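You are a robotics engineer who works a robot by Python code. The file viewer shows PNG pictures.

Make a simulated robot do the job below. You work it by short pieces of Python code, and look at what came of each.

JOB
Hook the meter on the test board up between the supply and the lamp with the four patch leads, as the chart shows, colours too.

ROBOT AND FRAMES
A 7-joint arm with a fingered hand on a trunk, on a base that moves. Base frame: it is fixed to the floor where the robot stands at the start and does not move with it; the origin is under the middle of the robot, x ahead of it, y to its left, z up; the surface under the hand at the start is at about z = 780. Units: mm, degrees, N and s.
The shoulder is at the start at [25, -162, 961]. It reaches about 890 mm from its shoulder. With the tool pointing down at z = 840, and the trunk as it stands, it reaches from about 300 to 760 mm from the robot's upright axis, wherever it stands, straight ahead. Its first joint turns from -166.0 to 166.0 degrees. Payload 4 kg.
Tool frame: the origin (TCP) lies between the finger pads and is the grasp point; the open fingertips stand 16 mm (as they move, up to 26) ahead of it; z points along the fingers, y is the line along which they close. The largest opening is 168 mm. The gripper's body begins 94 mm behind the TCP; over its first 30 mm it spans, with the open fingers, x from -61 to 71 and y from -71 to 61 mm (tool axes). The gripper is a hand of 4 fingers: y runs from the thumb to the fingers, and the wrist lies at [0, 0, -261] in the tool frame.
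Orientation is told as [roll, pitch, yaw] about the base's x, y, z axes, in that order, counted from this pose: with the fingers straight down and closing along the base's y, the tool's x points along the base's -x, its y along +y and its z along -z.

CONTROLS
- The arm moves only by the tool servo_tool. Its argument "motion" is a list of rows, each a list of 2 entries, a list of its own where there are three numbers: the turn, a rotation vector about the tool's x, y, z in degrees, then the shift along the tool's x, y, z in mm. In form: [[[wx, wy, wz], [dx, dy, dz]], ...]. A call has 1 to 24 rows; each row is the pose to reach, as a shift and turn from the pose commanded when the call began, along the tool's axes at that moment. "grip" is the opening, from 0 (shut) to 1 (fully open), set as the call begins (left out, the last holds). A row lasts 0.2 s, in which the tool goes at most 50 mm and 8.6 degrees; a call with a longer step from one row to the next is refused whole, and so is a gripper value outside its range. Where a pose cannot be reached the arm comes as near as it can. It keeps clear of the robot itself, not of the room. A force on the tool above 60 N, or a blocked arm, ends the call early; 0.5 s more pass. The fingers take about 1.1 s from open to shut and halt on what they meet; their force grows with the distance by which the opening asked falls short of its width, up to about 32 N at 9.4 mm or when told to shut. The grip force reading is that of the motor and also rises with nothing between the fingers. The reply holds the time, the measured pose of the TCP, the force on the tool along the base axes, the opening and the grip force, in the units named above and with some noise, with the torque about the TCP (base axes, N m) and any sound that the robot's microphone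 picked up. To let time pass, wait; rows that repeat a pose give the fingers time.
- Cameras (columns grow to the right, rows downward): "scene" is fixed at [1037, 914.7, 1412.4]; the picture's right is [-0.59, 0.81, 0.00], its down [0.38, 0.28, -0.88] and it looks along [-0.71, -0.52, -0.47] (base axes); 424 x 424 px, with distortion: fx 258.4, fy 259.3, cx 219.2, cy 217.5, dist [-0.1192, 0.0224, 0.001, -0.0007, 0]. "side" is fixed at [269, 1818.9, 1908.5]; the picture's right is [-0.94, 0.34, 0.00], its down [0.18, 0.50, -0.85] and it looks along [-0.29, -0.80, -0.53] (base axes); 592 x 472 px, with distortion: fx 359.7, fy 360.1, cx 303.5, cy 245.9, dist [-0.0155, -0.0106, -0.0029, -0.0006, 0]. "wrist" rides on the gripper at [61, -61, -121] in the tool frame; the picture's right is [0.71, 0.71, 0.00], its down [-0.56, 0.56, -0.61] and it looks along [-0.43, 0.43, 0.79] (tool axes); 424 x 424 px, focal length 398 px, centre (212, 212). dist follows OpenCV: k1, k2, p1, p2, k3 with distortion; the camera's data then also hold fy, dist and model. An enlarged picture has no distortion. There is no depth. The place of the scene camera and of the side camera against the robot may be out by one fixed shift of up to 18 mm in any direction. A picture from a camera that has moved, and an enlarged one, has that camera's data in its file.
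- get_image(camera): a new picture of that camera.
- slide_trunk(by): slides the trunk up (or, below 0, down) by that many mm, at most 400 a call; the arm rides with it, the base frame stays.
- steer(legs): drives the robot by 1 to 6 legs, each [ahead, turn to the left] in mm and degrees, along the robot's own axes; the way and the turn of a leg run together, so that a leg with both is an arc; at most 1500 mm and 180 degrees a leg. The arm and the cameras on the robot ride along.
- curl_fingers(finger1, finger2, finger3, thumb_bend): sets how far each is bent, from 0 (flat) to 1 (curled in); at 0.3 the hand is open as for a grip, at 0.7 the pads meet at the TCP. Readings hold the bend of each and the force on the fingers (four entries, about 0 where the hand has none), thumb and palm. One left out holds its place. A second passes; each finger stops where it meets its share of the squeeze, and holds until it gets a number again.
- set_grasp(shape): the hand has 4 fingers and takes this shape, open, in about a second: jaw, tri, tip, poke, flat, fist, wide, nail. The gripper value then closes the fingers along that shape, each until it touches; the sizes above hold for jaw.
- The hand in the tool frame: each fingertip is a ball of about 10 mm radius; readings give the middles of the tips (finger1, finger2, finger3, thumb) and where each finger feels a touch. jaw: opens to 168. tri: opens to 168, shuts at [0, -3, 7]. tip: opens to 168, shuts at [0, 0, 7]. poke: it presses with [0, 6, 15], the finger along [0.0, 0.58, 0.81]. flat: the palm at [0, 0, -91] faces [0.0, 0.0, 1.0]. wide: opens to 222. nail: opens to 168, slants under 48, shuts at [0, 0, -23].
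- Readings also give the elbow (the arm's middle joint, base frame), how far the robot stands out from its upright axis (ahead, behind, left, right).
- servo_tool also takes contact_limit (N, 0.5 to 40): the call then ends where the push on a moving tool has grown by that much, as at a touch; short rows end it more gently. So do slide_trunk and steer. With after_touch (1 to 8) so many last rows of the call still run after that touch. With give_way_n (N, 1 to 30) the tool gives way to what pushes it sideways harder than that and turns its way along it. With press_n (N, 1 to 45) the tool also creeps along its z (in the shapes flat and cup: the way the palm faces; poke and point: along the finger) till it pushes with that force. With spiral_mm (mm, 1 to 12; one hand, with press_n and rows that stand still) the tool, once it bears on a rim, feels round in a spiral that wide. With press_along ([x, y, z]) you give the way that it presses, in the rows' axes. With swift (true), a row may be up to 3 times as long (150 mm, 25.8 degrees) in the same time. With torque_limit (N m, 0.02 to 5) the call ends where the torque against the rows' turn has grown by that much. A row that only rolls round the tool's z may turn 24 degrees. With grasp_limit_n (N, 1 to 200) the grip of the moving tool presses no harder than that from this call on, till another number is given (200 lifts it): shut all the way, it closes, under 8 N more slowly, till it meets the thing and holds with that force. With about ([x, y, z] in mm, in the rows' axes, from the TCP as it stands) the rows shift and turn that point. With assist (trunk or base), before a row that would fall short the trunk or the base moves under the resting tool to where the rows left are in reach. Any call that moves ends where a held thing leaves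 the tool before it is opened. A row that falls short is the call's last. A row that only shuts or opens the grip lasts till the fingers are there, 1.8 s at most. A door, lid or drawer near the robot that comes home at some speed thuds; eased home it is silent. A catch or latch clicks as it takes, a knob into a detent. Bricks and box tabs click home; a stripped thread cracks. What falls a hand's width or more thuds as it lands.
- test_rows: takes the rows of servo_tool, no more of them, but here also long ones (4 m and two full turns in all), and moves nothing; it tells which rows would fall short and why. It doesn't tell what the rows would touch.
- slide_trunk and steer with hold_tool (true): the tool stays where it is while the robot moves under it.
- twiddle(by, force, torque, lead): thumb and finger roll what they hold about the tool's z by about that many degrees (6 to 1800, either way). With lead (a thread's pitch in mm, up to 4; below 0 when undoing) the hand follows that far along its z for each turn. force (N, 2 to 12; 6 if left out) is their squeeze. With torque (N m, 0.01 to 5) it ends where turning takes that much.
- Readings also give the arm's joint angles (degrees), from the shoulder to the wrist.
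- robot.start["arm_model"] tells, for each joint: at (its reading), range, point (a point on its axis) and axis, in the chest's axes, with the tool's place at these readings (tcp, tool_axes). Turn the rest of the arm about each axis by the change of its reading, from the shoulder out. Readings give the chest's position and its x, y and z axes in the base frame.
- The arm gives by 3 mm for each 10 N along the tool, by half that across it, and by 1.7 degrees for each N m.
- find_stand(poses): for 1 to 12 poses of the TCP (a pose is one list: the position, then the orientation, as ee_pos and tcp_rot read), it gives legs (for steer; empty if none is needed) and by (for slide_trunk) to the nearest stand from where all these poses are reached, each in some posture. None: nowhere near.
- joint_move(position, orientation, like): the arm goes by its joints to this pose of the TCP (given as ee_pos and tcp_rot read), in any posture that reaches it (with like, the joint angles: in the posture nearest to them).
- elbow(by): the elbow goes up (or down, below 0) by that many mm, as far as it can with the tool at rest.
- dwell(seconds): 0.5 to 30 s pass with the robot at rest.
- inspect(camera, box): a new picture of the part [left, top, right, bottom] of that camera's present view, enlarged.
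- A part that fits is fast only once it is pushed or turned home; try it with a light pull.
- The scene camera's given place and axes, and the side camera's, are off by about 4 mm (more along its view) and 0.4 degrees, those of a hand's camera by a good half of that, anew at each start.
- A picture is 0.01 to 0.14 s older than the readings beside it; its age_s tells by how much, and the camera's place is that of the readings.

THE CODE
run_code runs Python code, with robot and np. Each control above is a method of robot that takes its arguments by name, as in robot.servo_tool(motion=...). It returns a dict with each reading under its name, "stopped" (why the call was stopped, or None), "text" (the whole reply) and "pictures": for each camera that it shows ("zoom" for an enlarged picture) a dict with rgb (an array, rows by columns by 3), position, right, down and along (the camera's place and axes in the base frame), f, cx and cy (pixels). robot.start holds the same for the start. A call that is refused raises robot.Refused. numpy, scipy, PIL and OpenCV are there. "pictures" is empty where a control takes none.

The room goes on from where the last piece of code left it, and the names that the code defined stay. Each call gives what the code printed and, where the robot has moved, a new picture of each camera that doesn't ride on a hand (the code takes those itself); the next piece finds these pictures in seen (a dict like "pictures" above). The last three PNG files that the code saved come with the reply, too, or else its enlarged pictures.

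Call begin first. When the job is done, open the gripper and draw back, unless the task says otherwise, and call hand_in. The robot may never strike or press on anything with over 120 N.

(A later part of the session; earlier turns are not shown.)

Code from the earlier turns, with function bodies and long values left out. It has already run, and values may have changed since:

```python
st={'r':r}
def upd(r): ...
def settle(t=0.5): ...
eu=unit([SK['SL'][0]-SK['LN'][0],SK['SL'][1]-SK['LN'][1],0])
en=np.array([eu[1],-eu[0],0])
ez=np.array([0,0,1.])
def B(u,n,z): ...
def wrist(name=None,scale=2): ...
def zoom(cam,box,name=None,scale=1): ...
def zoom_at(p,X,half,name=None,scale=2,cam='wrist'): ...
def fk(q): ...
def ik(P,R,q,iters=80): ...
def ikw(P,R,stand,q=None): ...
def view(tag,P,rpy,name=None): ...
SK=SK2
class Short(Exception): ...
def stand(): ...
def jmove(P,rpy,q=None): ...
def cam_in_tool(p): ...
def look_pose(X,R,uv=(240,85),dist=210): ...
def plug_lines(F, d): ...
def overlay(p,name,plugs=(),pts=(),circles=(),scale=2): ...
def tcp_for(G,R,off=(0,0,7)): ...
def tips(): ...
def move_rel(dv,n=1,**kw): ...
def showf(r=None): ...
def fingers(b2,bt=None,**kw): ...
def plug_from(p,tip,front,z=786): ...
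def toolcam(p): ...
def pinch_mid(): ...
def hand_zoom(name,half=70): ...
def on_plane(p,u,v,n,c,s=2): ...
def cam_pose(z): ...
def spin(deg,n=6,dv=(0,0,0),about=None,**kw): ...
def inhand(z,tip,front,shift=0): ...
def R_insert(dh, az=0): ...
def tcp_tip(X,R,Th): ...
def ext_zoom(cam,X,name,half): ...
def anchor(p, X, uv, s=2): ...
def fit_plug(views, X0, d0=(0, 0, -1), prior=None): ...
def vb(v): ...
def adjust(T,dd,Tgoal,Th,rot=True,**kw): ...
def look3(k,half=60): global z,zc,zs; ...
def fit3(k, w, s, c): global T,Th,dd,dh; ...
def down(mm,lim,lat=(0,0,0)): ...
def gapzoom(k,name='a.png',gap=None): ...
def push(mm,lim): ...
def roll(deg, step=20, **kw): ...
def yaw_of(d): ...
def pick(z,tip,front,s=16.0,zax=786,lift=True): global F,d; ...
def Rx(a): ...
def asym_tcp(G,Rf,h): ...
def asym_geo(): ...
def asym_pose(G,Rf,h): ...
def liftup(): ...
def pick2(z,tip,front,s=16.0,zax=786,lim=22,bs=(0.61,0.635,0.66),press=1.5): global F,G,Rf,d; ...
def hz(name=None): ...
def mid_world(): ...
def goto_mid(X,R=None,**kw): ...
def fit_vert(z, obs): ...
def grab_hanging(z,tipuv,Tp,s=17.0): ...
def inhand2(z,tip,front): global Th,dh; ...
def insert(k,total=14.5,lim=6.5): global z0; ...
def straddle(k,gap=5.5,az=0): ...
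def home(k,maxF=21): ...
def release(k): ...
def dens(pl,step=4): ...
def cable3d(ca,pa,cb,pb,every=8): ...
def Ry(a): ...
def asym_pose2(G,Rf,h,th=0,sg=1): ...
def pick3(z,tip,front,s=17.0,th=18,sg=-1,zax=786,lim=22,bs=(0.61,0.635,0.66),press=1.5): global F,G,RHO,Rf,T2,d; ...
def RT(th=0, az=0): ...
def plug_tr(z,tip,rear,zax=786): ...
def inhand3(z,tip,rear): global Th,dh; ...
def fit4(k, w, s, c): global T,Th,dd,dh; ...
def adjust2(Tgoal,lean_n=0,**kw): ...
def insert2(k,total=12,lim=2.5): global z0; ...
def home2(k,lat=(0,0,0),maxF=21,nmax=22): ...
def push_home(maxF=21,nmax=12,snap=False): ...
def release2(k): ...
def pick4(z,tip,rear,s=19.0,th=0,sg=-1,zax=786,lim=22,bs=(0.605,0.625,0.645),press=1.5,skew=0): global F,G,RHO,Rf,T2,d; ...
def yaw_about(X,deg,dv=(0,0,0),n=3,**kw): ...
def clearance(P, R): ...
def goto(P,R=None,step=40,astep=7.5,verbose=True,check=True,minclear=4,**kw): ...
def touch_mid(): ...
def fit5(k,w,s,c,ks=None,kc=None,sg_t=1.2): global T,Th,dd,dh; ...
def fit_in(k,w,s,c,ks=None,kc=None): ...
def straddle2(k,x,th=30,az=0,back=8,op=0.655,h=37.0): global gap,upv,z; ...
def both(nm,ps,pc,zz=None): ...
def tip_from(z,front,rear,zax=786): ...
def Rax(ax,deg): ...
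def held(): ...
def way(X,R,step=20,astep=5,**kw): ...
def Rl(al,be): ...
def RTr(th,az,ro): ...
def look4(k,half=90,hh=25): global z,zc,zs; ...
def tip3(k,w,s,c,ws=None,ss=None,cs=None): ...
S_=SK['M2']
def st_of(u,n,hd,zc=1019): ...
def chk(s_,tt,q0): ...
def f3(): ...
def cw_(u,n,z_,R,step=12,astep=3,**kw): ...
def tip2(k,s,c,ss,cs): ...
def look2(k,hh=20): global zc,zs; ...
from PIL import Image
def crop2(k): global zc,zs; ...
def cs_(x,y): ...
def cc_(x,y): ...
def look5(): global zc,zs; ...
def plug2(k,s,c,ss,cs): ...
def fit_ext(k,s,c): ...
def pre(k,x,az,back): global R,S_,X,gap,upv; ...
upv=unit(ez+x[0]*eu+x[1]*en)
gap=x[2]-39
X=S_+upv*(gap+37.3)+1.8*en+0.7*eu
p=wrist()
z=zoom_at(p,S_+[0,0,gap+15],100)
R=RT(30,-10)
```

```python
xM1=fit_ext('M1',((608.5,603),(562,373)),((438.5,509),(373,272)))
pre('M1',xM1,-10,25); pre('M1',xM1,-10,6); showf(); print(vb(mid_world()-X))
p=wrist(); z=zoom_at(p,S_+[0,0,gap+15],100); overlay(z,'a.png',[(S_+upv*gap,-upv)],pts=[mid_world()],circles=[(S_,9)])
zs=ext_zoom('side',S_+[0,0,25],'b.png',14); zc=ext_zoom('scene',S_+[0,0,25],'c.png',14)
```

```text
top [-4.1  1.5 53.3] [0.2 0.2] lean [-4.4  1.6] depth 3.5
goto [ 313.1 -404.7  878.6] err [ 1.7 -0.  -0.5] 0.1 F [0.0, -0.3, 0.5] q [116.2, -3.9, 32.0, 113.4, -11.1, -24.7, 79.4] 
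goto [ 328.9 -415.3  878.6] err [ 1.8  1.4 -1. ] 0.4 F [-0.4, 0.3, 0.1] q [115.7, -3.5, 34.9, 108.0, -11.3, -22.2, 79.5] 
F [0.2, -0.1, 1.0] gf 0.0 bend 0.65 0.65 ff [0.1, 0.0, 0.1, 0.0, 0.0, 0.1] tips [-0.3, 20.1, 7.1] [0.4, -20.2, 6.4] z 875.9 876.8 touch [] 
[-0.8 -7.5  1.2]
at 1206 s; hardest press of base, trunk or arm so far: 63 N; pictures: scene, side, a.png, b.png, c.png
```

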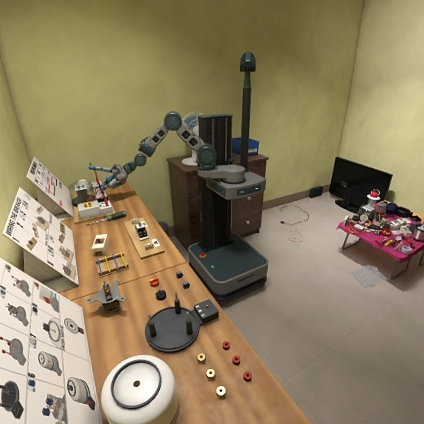

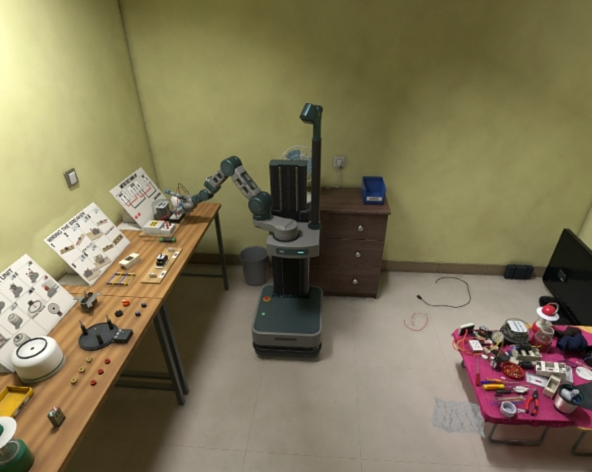

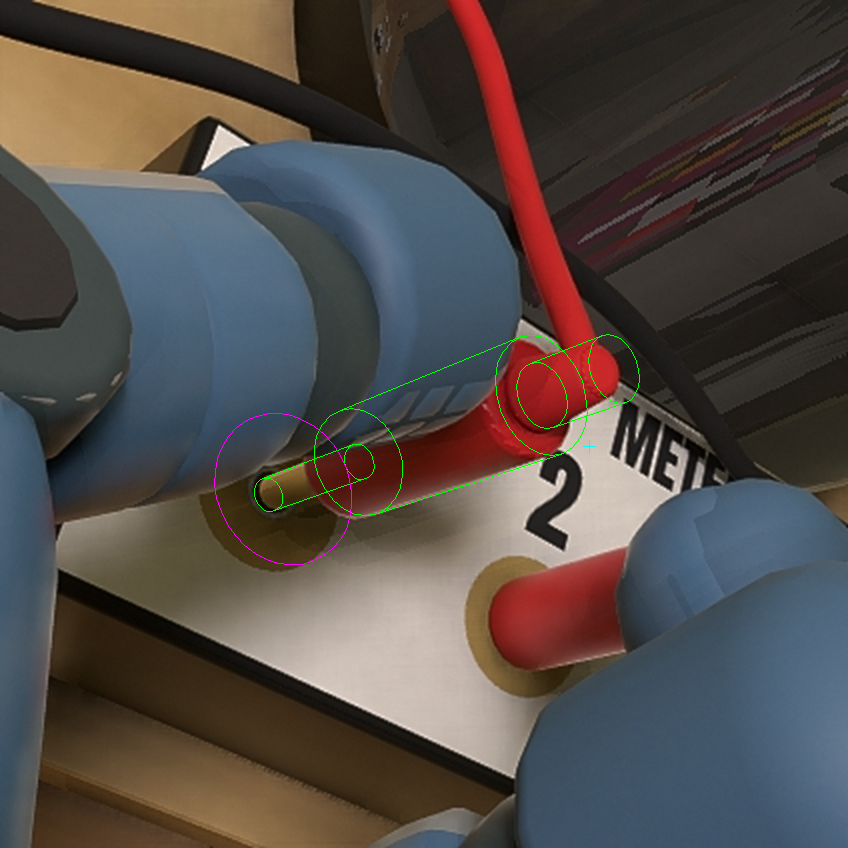

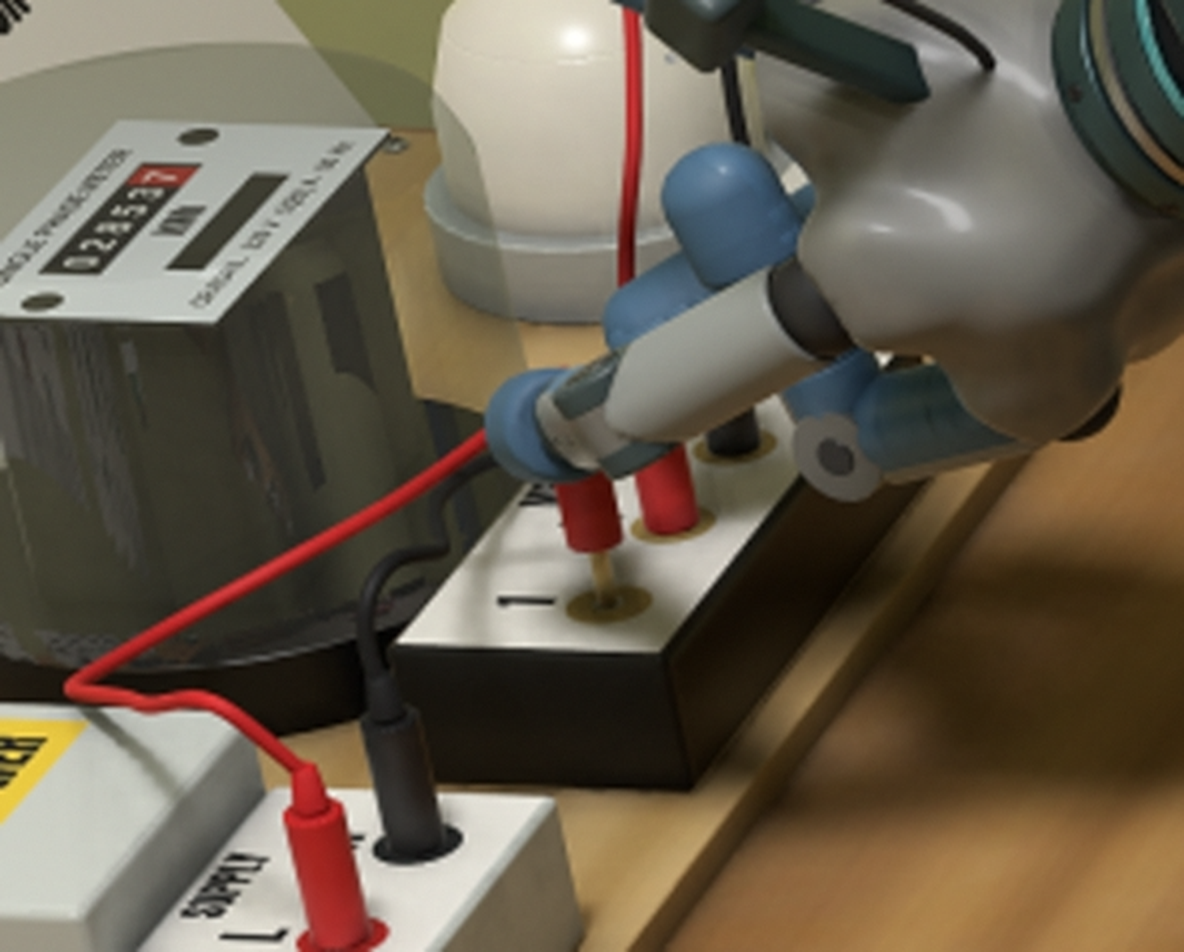

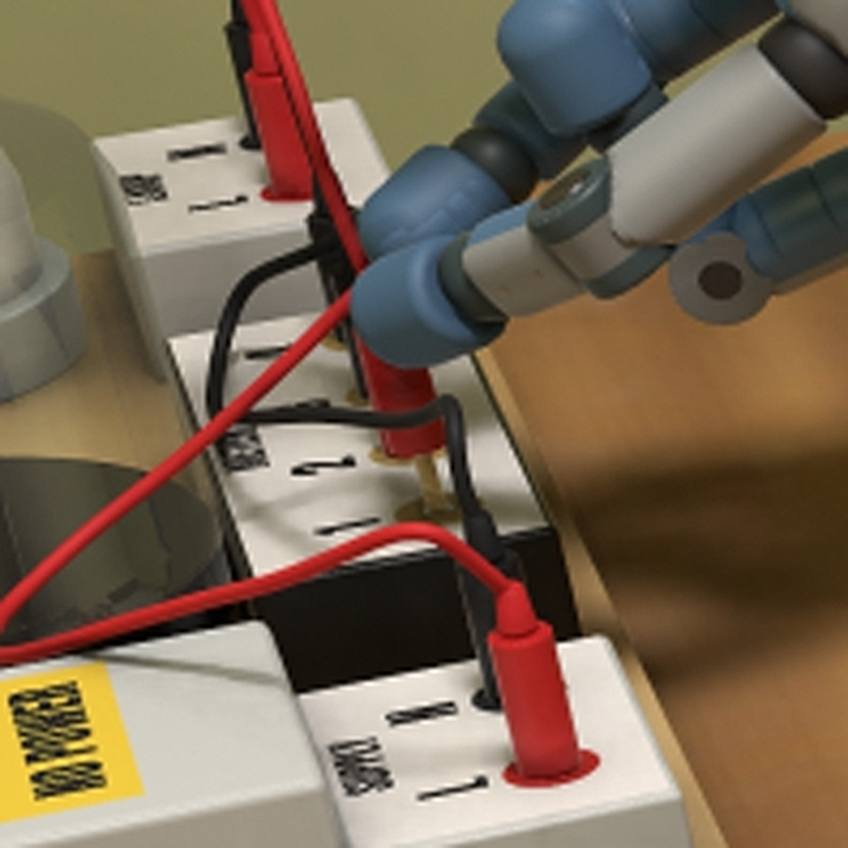

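```python
X2=X+2.3*en+1.2*eu+[0,0,0.3]
e=X2-mid_world(); move_rel(e,5,contact_limit=3); settle(); e=X2-mid_world(); print(vb(e))
if np.linalg.norm(e)>1.0: move_rel(e*0.7,1); settle()
print('mid-target',vb(mid_world()-X2),vb(mid_world()-S_))
p=wrist(); z=zoom_at(p,S_+[0,0,gap+15],100); overlay(z,'a.png',[(S_+upv*gap,-upv)],pts=[mid_world()],circles=[(S_,9)])
fingers(0.685); settle(); showf()
p=wrist(); z=zoom_at(p,S_+[0,0,gap+15],100); overlay(z,'b.png',pts=[mid_world()])
zc=ext_zoom('scene',S_+[0,0,25],'c.png',14)
```

```text
[-0.8 -1.9 -0.4]
mid-target [ 1.3 -0.5  0.4] [-1.5  3.3 52.1]
F [-0.9, 0.5, -0.4] gf 0.1 bend 0.68 0.68 ff [0.0, 0.1, 0.1, 0.0, 0.0, 0.1] tips [-0.2, 13.9, 6.6] [-0.2, -14.0, 6.8] z 875.8 875.6 touch [] 
F [0.6, 0.5, 0.4] gf 0.0 bend 0.68 0.68 ff [0.0, 0.0, 0.0, 0.0, 0.0, 0.1] tips [-0.2, 13.9, 6.6] [-0.2, -14.0, 6.8] z 875.8 875.6 touch []
at 1210 s; hardest press of base, trunk or arm so far: 63 N; pictures: scene, side, a.png, b.png, c.png
```

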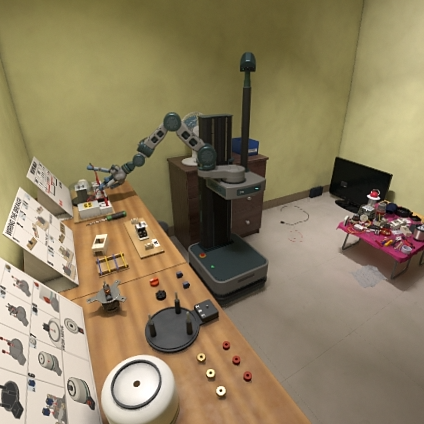

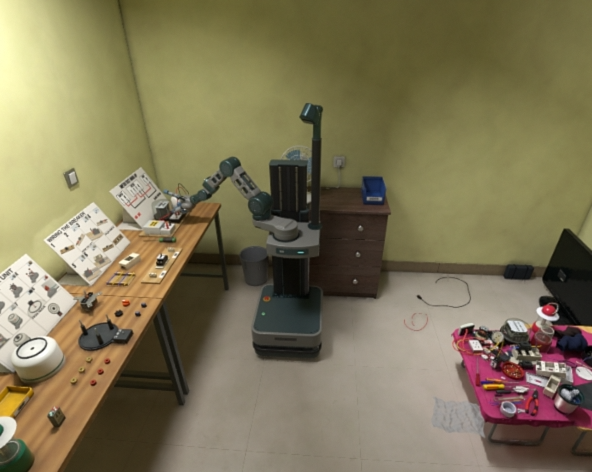

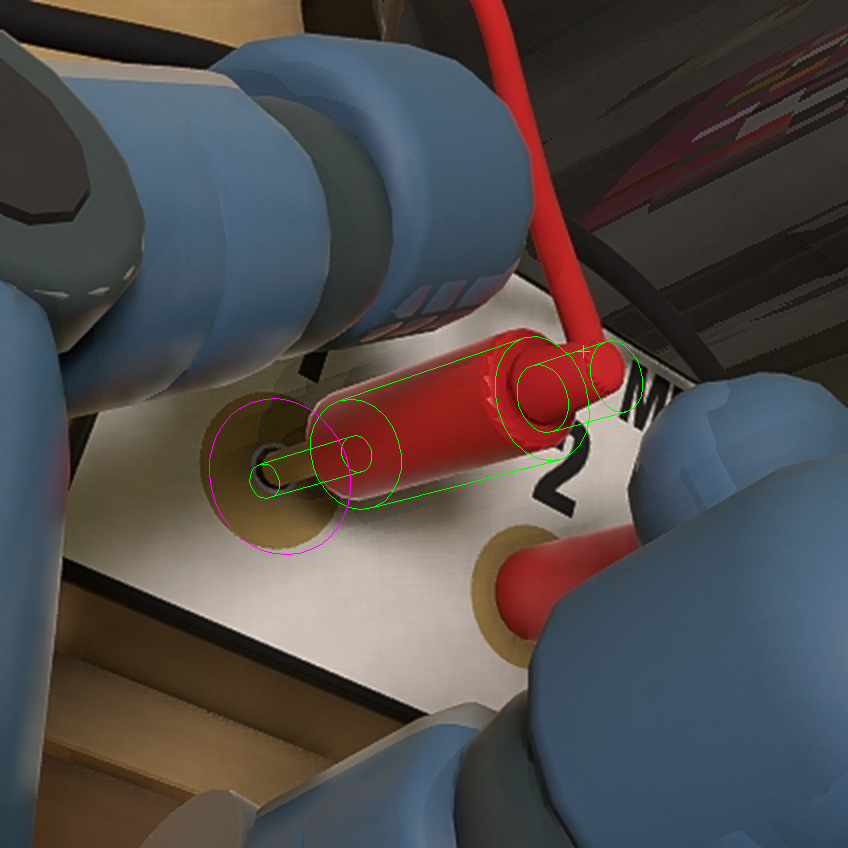

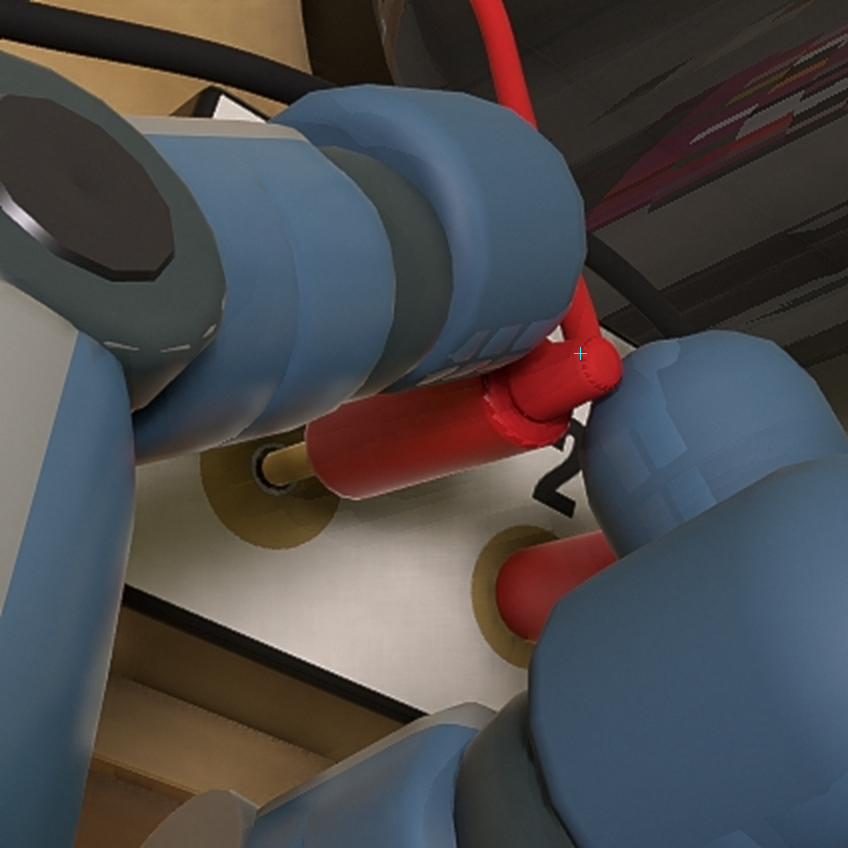

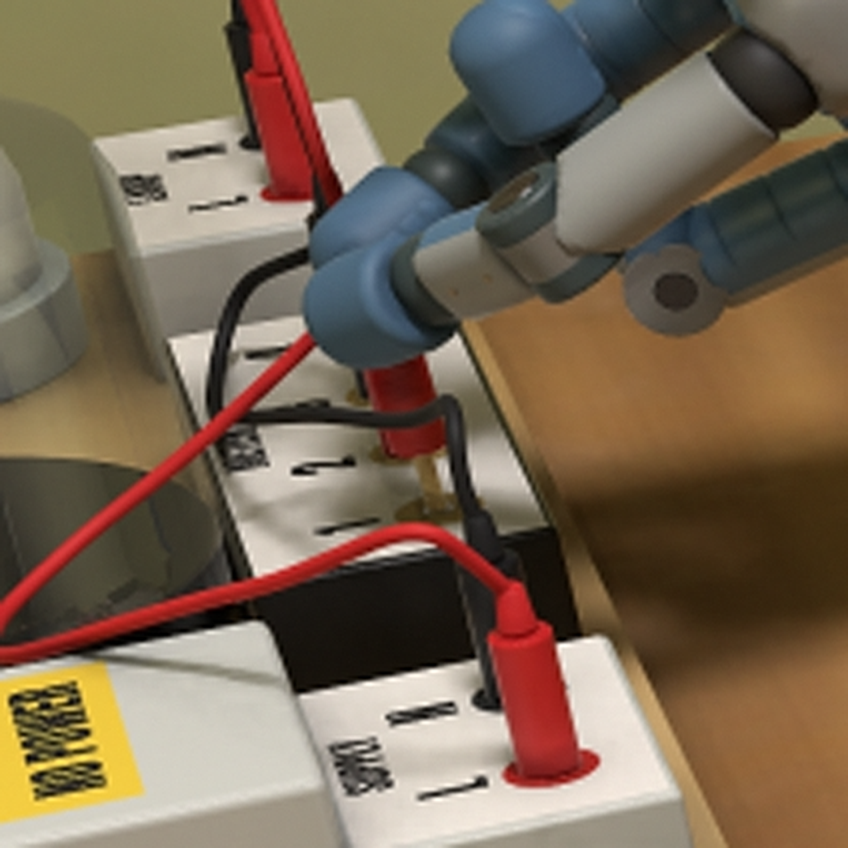

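```python
fingers(0.70); settle(); showf(); settle(); showf(); print(vb(mid_world()-S_))
p=wrist(); z=zoom_at(p,S_+[0,0,gap+15],100); overlay(z,'a.png',pts=[mid_world()])
zs=ext_zoom('side',S_+[0,0,25],'b.png',14); zc=ext_zoom('scene',S_+[0,0,25],'c.png',14)
```

```text
F [-0.7, -0.1, 1.0] gf 4.5 bend 0.7 0.69 ff [0.0, 4.6, 0.1, 0.0, 4.7, 0.1] tips [0.6, 10.5, 7.5] [-0.2, -9.8, 7.2] z 875.9 875.3 touch [[-1.1, 3.7, 6.9], [-1.6, -3.2, 6.3]] 
F [-0.8, 0.9, -0.2] gf 5.0 bend 0.7 0.69 ff [0.1, 4.6, 0.0, 0.1, 4.6, 0.0] tips [0.6, 10.5, 7.5] [-0.5, -11.2, 6.7] z 876.0 875.4 touch [[-0.5, 3.0, 7.2], [-1.1, -2.7, 7.6]] 
F [0.9, -0.6, -0.6] gf 4.3 bend 0.7 0.69 ff [0.0, 4.7, 0.1, 0.0, 4.6, 0.0] tips [0.6, 10.5, 7.5] [-0.5, -11.2, 6.7] z 876.0 875.4 touch [[-1.0, 3.0, 7.0], [-0.4, -3.2, 7.1]] 
[-1.2  3.7 51.9]
at 1212 s; hardest press of base, trunk or arm so far: 63 N; pictures: scene, side, a.png, b.png, c.png
```

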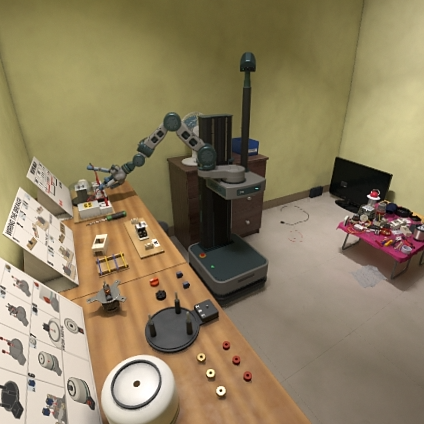

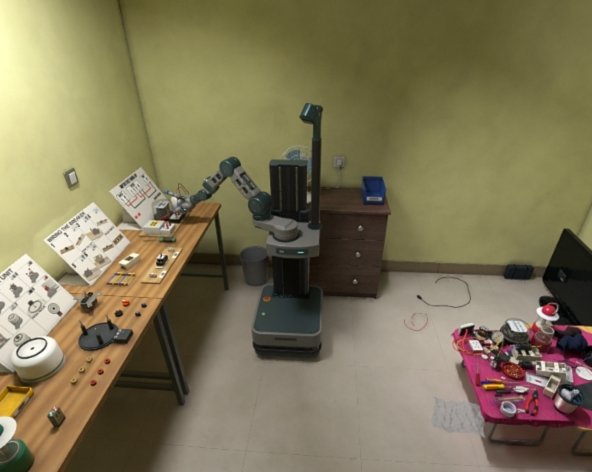

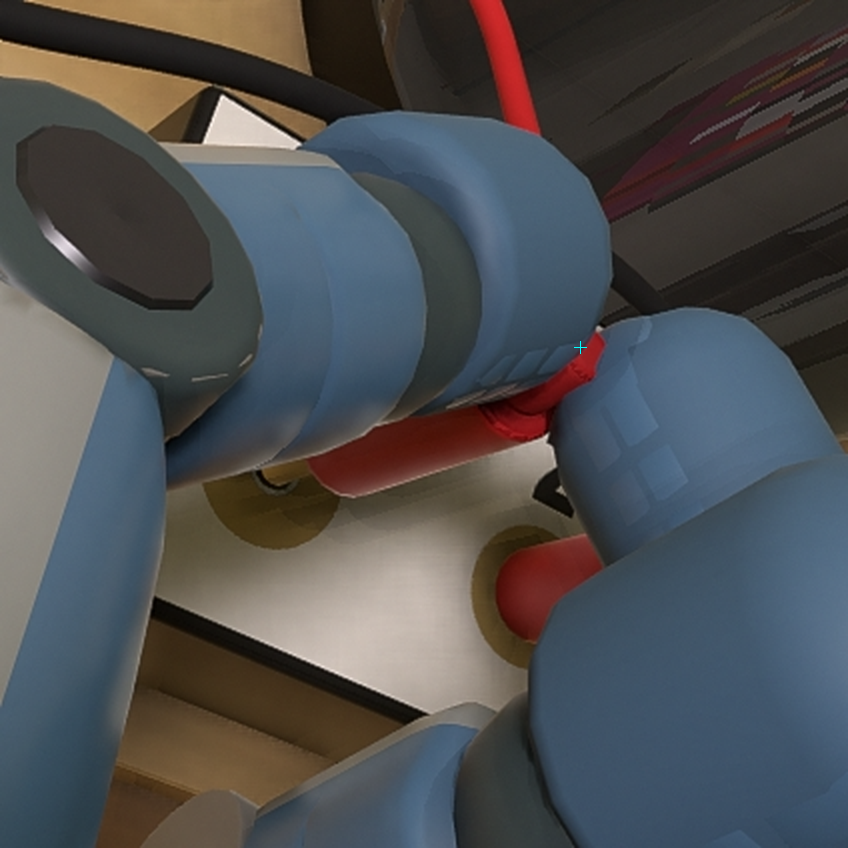

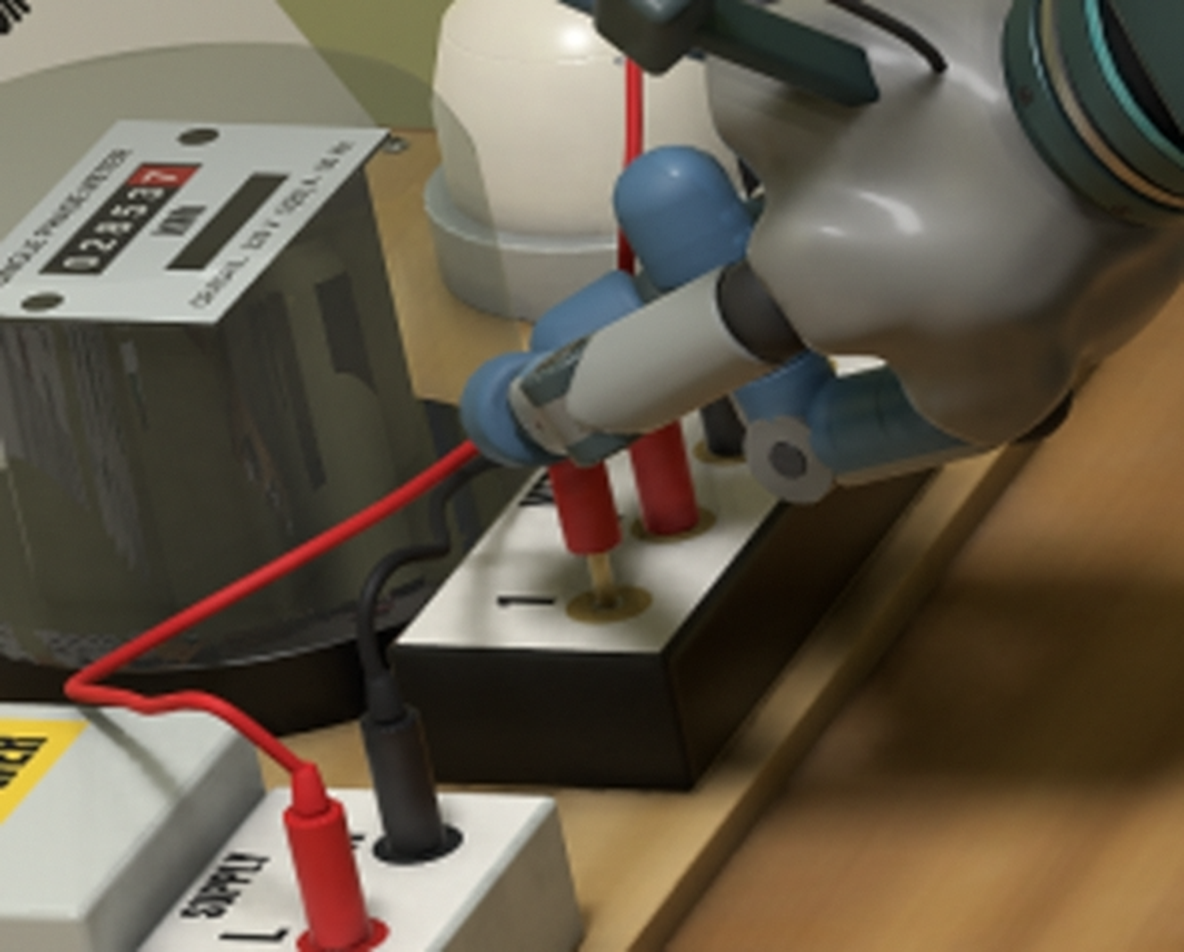

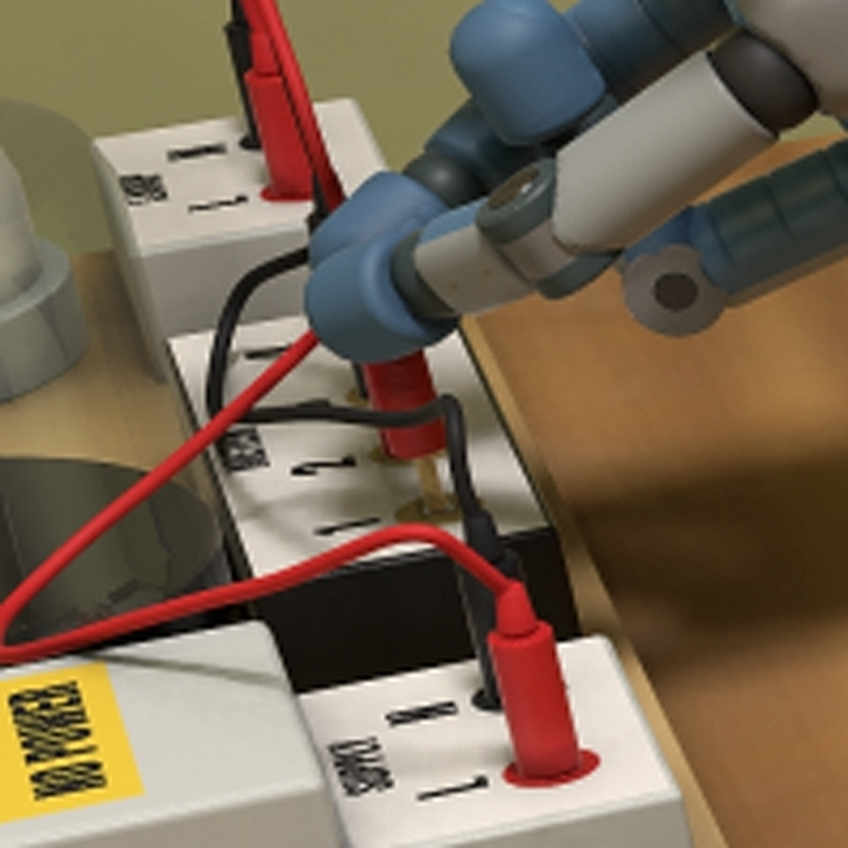

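```python
move_rel(1.8*eu-2.5*en-0.5*ez,4); settle(); showf(); print(vb(mid_world()-S_))
sn=push_home(nmax=18)
```

```text
F [-0.4, -0.2, 0.8] gf 4.4 bend 0.7 0.69 ff [0.1, 4.8, 0.0, 0.1, 4.6, 0.1] tips [0.6, 10.5, 7.5] [-0.5, -11.2, 6.7] z 875.2 874.6 touch [[-1.3, 2.5, 7.6], [-1.9, -2.8, 7.0]] 
[ 1.3  2.3 51.1]
tipz 51.5 50.9 Fb [0.  0.3 1.5] ff [0.0, 5.1, 0.1, 0.0, 4.7, 0.0] [0.6, 10.5, 7.5] [-0.5, -11.2, 6.7]  []
tipz 50.7 51.4 Fb [0.5 0.1 3.1] ff [0.1, 5.3, 0.1, 0.1, 5.0, 0.1] [0.6, 10.5, 7.5] [0.5, -10.8, 5.9]  []
tipz 47.4 48.1 Fb [ 0.3 -0.5  2.8] ff [0.0, 5.3, 0.0, 0.0, 4.9, 0.1] [0.6, 10.5, 7.5] [0.5, -10.8, 5.9]  []
tipz 46.3 47.0 Fb [ 0.4 -0.5  2.5] ff [0.0, 5.3, 0.0, 0.0, 5.0, 0.0] [0.6, 10.5, 7.5] [0.5, -10.8, 5.9]  []
tipz 44.1 44.8 Fb [-0.5  0.3  3.6] ff [0.0, 5.3, 0.0, 0.0, 5.1, 0.0] [0.6, 10.5, 7.5] [0.5, -10.8, 5.9]  []
tipz 43.7 44.3 Fb [ 0.4 -0.3  5.2] ff [0.0, 5.7, 0.0, 0.0, 5.4, 0.0] [0.6, 10.5, 7.5] [0.5, -10.8, 5.9]  []
tipz 42.8 43.4 Fb [1.3 1.1 7.9] ff [0.0, 5.9, 0.0, 0.1, 5.6, 0.0] [0.6, 10.5, 7.5] [0.5, -10.8, 5.9]  []
tipz 42.2 42.8 Fb [ 0.5  0.3 10.1] ff [0.0, 6.3, 0.0, 0.0, 6.3, 0.0] [0.6, 10.5, 7.5] [0.5, -10.8, 5.9]  []
tipz 39.5 38.2 Fb [ 0.7 -0.1  8.7] ff [0.0, 5.0, 0.0, 0.0, 5.4, 0.0] [0.6, 10.9, 7.2] [-0.3, -9.7, 8.3]  []
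tipz 38.5 37.8 Fb [ 0.4 -0.5  9.8] ff [0.0, 7.5, 0.0, 0.0, 7.3, 0.1] [0.2, 11.0, 6.1] [-0.5, -9.8, 6.3]  []
tipz 36.9 36.2 Fb [ 1.1  0.9 10.8] ff [0.0, 7.2, 0.0, 0.0, 7.2, 0.1] [0.2, 11.0, 6.1] [-0.5, -9.8, 6.3]  ['heard: snap']
tipz 34.6 34.0 Fb [ 0.5 -1.4 11.4] ff [0.1, 7.0, 0.0, 0.0, 6.0, 0.1] [0.5, 11.4, 7.0] [-0.1, -11.0, 6.9]  []
tipz 35.6 35.4 Fb [ 0.2 -1.3 15. ] ff [0.1, 11.7, 0.0, 0.0, 9.3, 0.1] [0.3, 9.8, 7.6] [0.2, -12.2, 7.8]  []
tipz 35.2 34.9 Fb [ 0.6 -1.4 17.5] ff [0.0, 9.6, 0.0, 0.0, 9.2, 0.0] [0.7, 10.4, 8.3] [0.2, -12.2, 7.8]  []
SNAP True
at 1225 s; hardest press of base, trunk or arm so far: 63 N; pictures: scene, side
```

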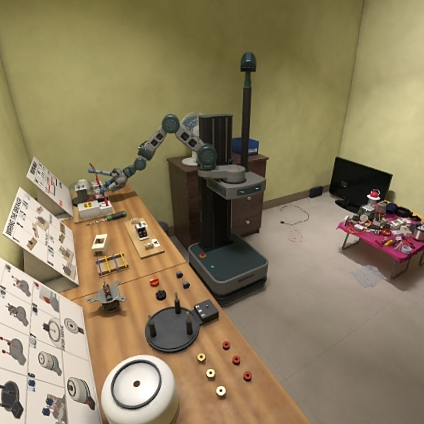

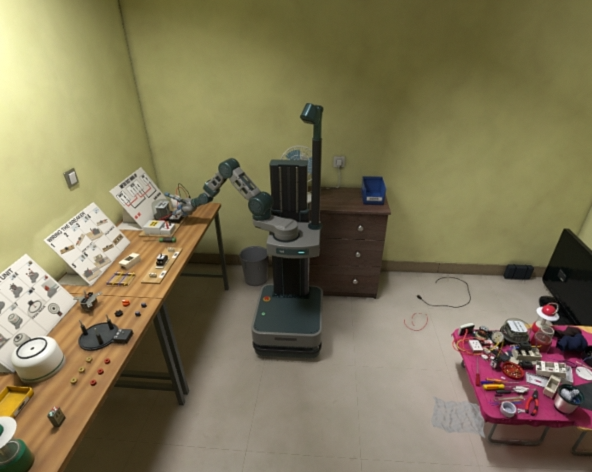

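```python
release2('M1')
move_rel(-60*en+15*ez,6,contact_limit=4); fingers(0.40)
R=RT(8,0); ims=[]; shots={}
for u_,ks in ((110,('SL','SN')),(-35,('M1','M2')),(-110,('M3','M4')),(-245,('LL','LN'))):
    goto(tcp_for(B(u_,-85,875),R),R,20,5,verbose=False,contact_limit=4); settle()
    p=wrist()
    for k in ks:
        zz=zoom_at(p,SK[k]+[0,0,15],50); shots[k]=zz; ims.append(zz['rgb'])
Image.fromarray(np.vstack([np.hstack(ims[:4]),np.hstack(ims[4:])])).save('a.png')
zs=ext_zoom('side',B(-50,0,860),'b.png',30); zc=ext_zoom('scene',B(0,0,860),'c.png',26)
```

```text
F [-1.2, 0.0, -0.9] gf 0.1 bend 0.64 0.64 ff [0.0, 0.0, 0.0, 0.0, 0.0, 0.0] tips [-0.6, 21.9, 5.8] [0.7, -22.8, 6.9] z 855.7 856.3 touch [] 
F [0.3, 0.1, 0.2] gf 0.1 bend 0.64 0.64 ff [0.1, 0.0, 0.1, 0.0, 0.0, 0.1] tips [-0.6, 21.9, 5.8] [-0.5, -22.5, 6.0] z 864.9 864.9 touch [] 
F [-0.2, 0.0, 0.0] gf 0.0 bend 0.43 0.4 ff [0.1, 0.1, 0.1, 0.0, 0.0, 0.0] tips [0.1, 64.6, 7.5] [0.8, -72.1, 7.1] z 880.3 881.0 touch [] 
goto [ 240.8 -413.   876. ] err [-20.2 -47.2   0.1] 0.2 F [-0.1, -0.4, 0.7] q [132.4, -6.3, 53.7, 123.2, -72.2, -52.7, 16.3] STOP stopped in row 6: the arm was blocked (arm near the robot's body); the commanded pose is now the measured one
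goto [ 210.6 -481.6  876. ] err [ -49.4 -110.9    0.1] 0.2 F [0.3, 0.4, 1.2] q [132.6, -5.7, 53.7, 122.7, -71.8, -51.8, 16.7] STOP stopped in row 1: the arm was blocked (arm near the robot's body); the commanded pose is now the measured one
goto [ 156.3 -605.2  876. ] err [-102.7 -232.3    0.2] 0.2 F [0.2, -0.2, 0.2] q [132.6, -5.4, 53.8, 122.3, -71.7, -51.4, 16.9] STOP stopped in row 1: the arm was blocked (arm near the robot's body); the commanded pose is now the measured one
at 1247 s; hardest press of base, trunk or arm so far: 63 N; pictures: scene, side, a.png, b.png, c.png
```

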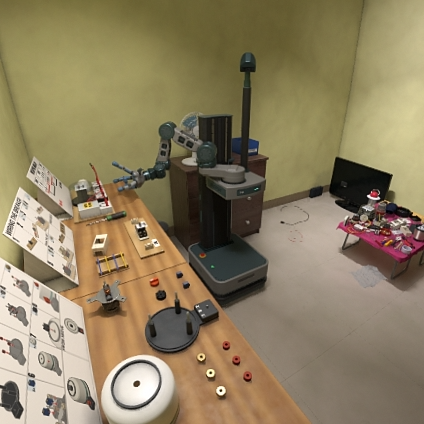

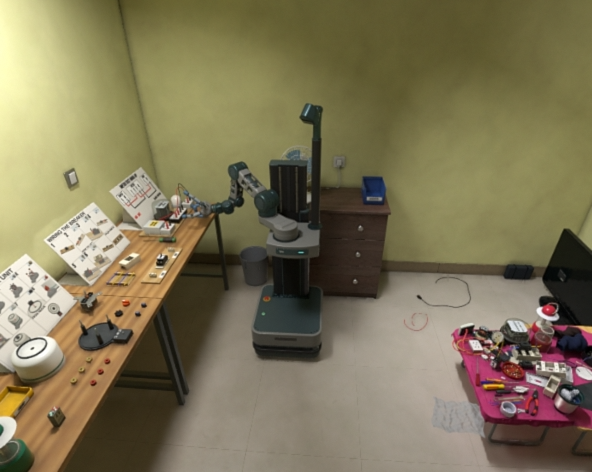

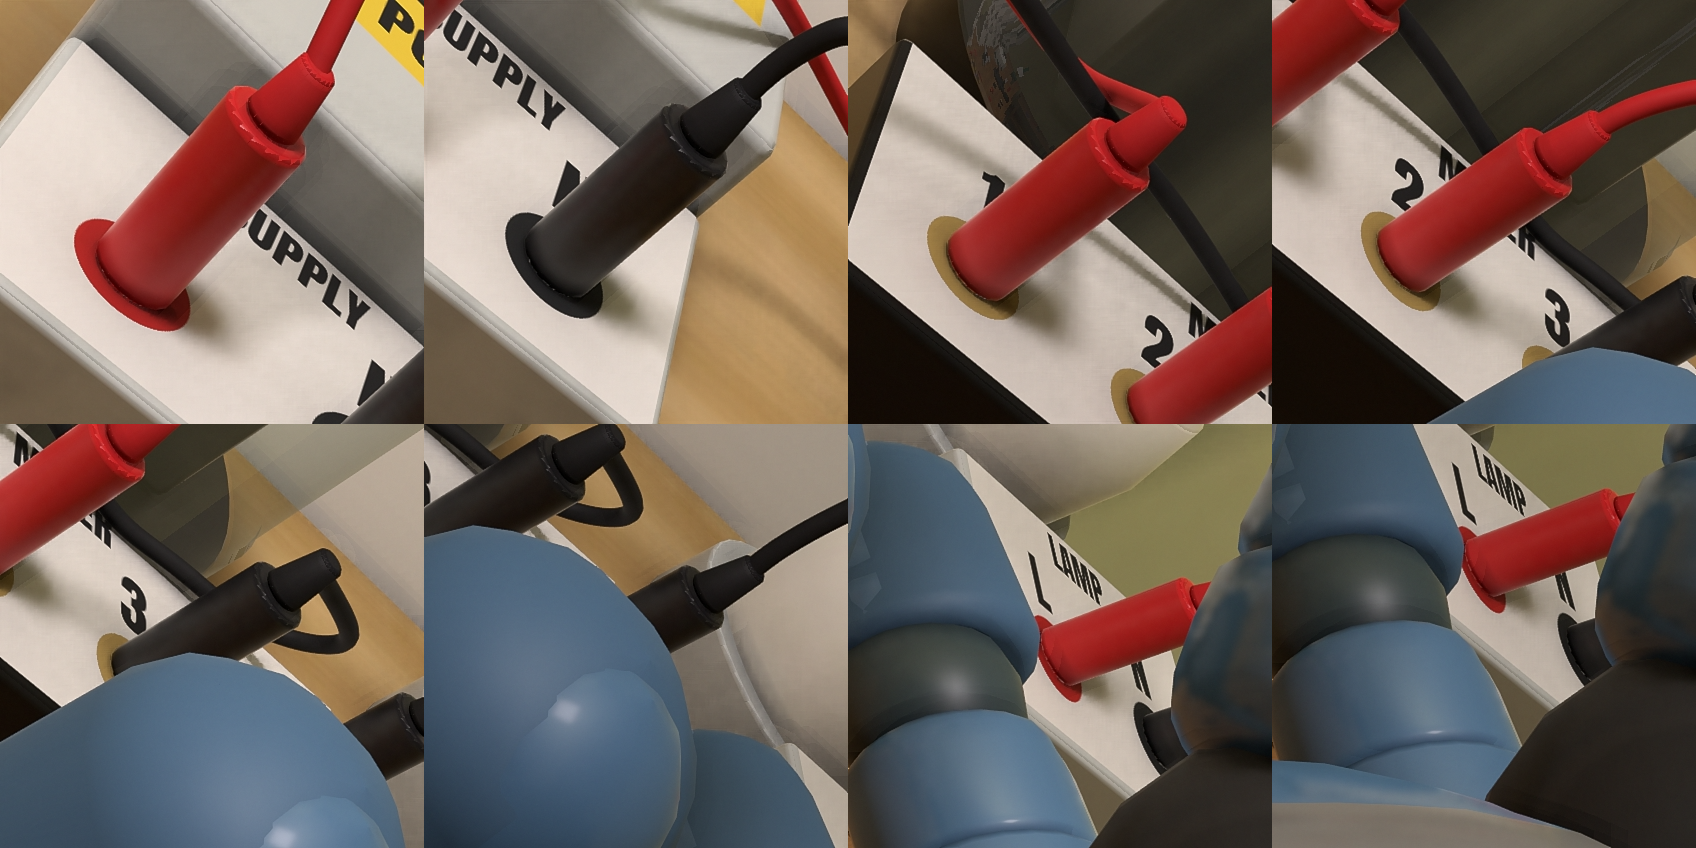

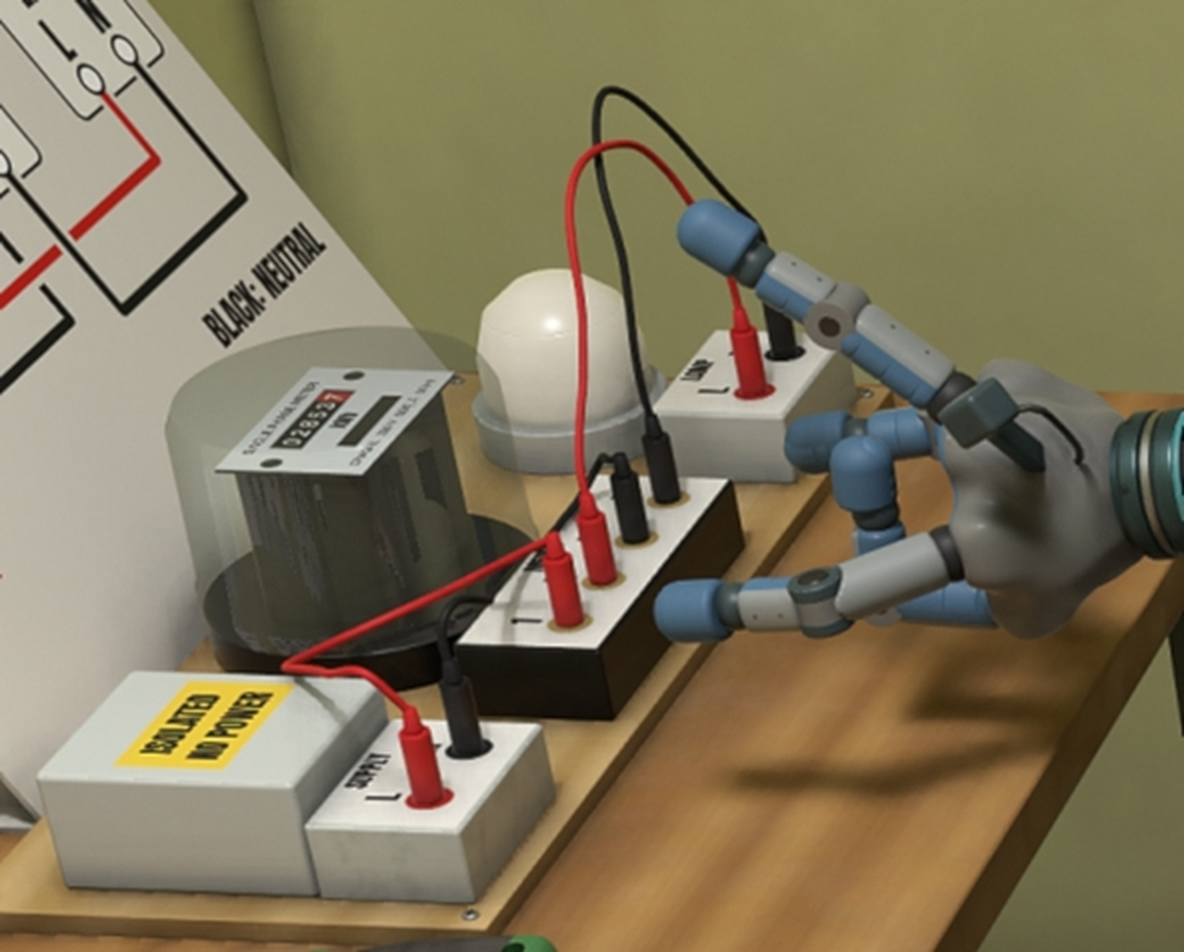

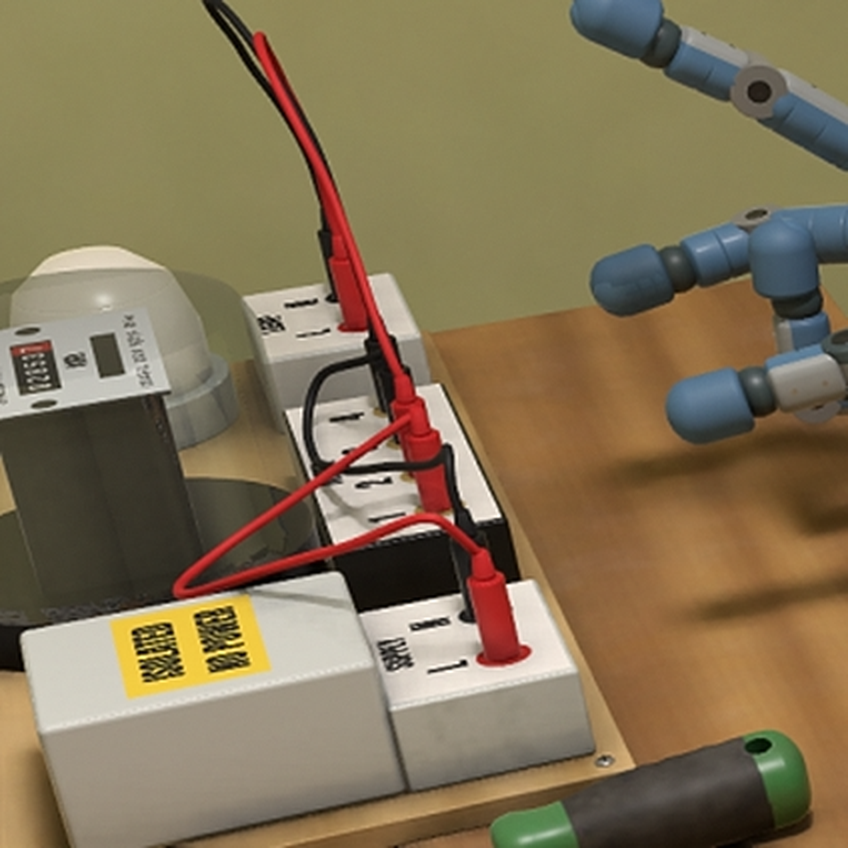

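```python
print([l for l in st['r']['text'].split('\n') if any(w in l for w in ('hardest','stop','heard','elbow'))])
R=RT(15,0); r=goto(tcp_for(B(70,-85,915),R),R,15,4,contact_limit=4)
if not r['stopped']:
    R=RT(50,0); r=goto(tcp_for(B(130,-130,1060),R),R,20,4,contact_limit=4)
if not r['stopped']:
    r=upd(robot.set_grasp(shape='jaw')); r=upd(robot.servo_tool(motion=[[[0,0,0],[0,0,0]]],grip=1.0)); upd(robot.dwell(seconds=3))
print([l for l in st['r']['text'].split('\n') if any(w in l for w in ('hardest','stop','heard','gap','fingertips'))])
zs=ext_zoom('side',B(-50,0,860),'a.png',28); zoom('side',[40,215,200,345],'b.png',2); zoom('scene',[40,190,190,340],'c.png',2)
```

```text
['elbow: [-66.1, -258.9, 1146.6]', 'hardest press of base, trunk or arm so far: 63 N', 'stops so far: 4']
goto [ 283.1 -316.9  916.8] err [0.2 1.4 0.6] 0.2 F [0.1, 0.4, -0.1] q [115.7, 8.0, 30.3, 135.9, -50.1, -46.3, 39.7] 
goto [ 268.1 -244.8 1065.4] err [-2.3 -1.2 -0.6] 0.1 F [0.1, 0.3, -0.3] q [95.0, 17.8, -7.0, 107.8, -18.3, 40.0, 84.7] 
['finger_gap: 167.7', 'fingertips: [[94.3, 0.1, 6.1], [0.2, 93.6, 6.9], [-92.3, 0.2, 7.1], [-0.1, -94.0, 6.8]]', 'hardest press of base, trunk or arm so far: 63 N', 'stops so far: 4']
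at 1262 s; hardest press of base, trunk or arm so far: 63 N; pictures: scene, side, a.png, b.png, c.png
```

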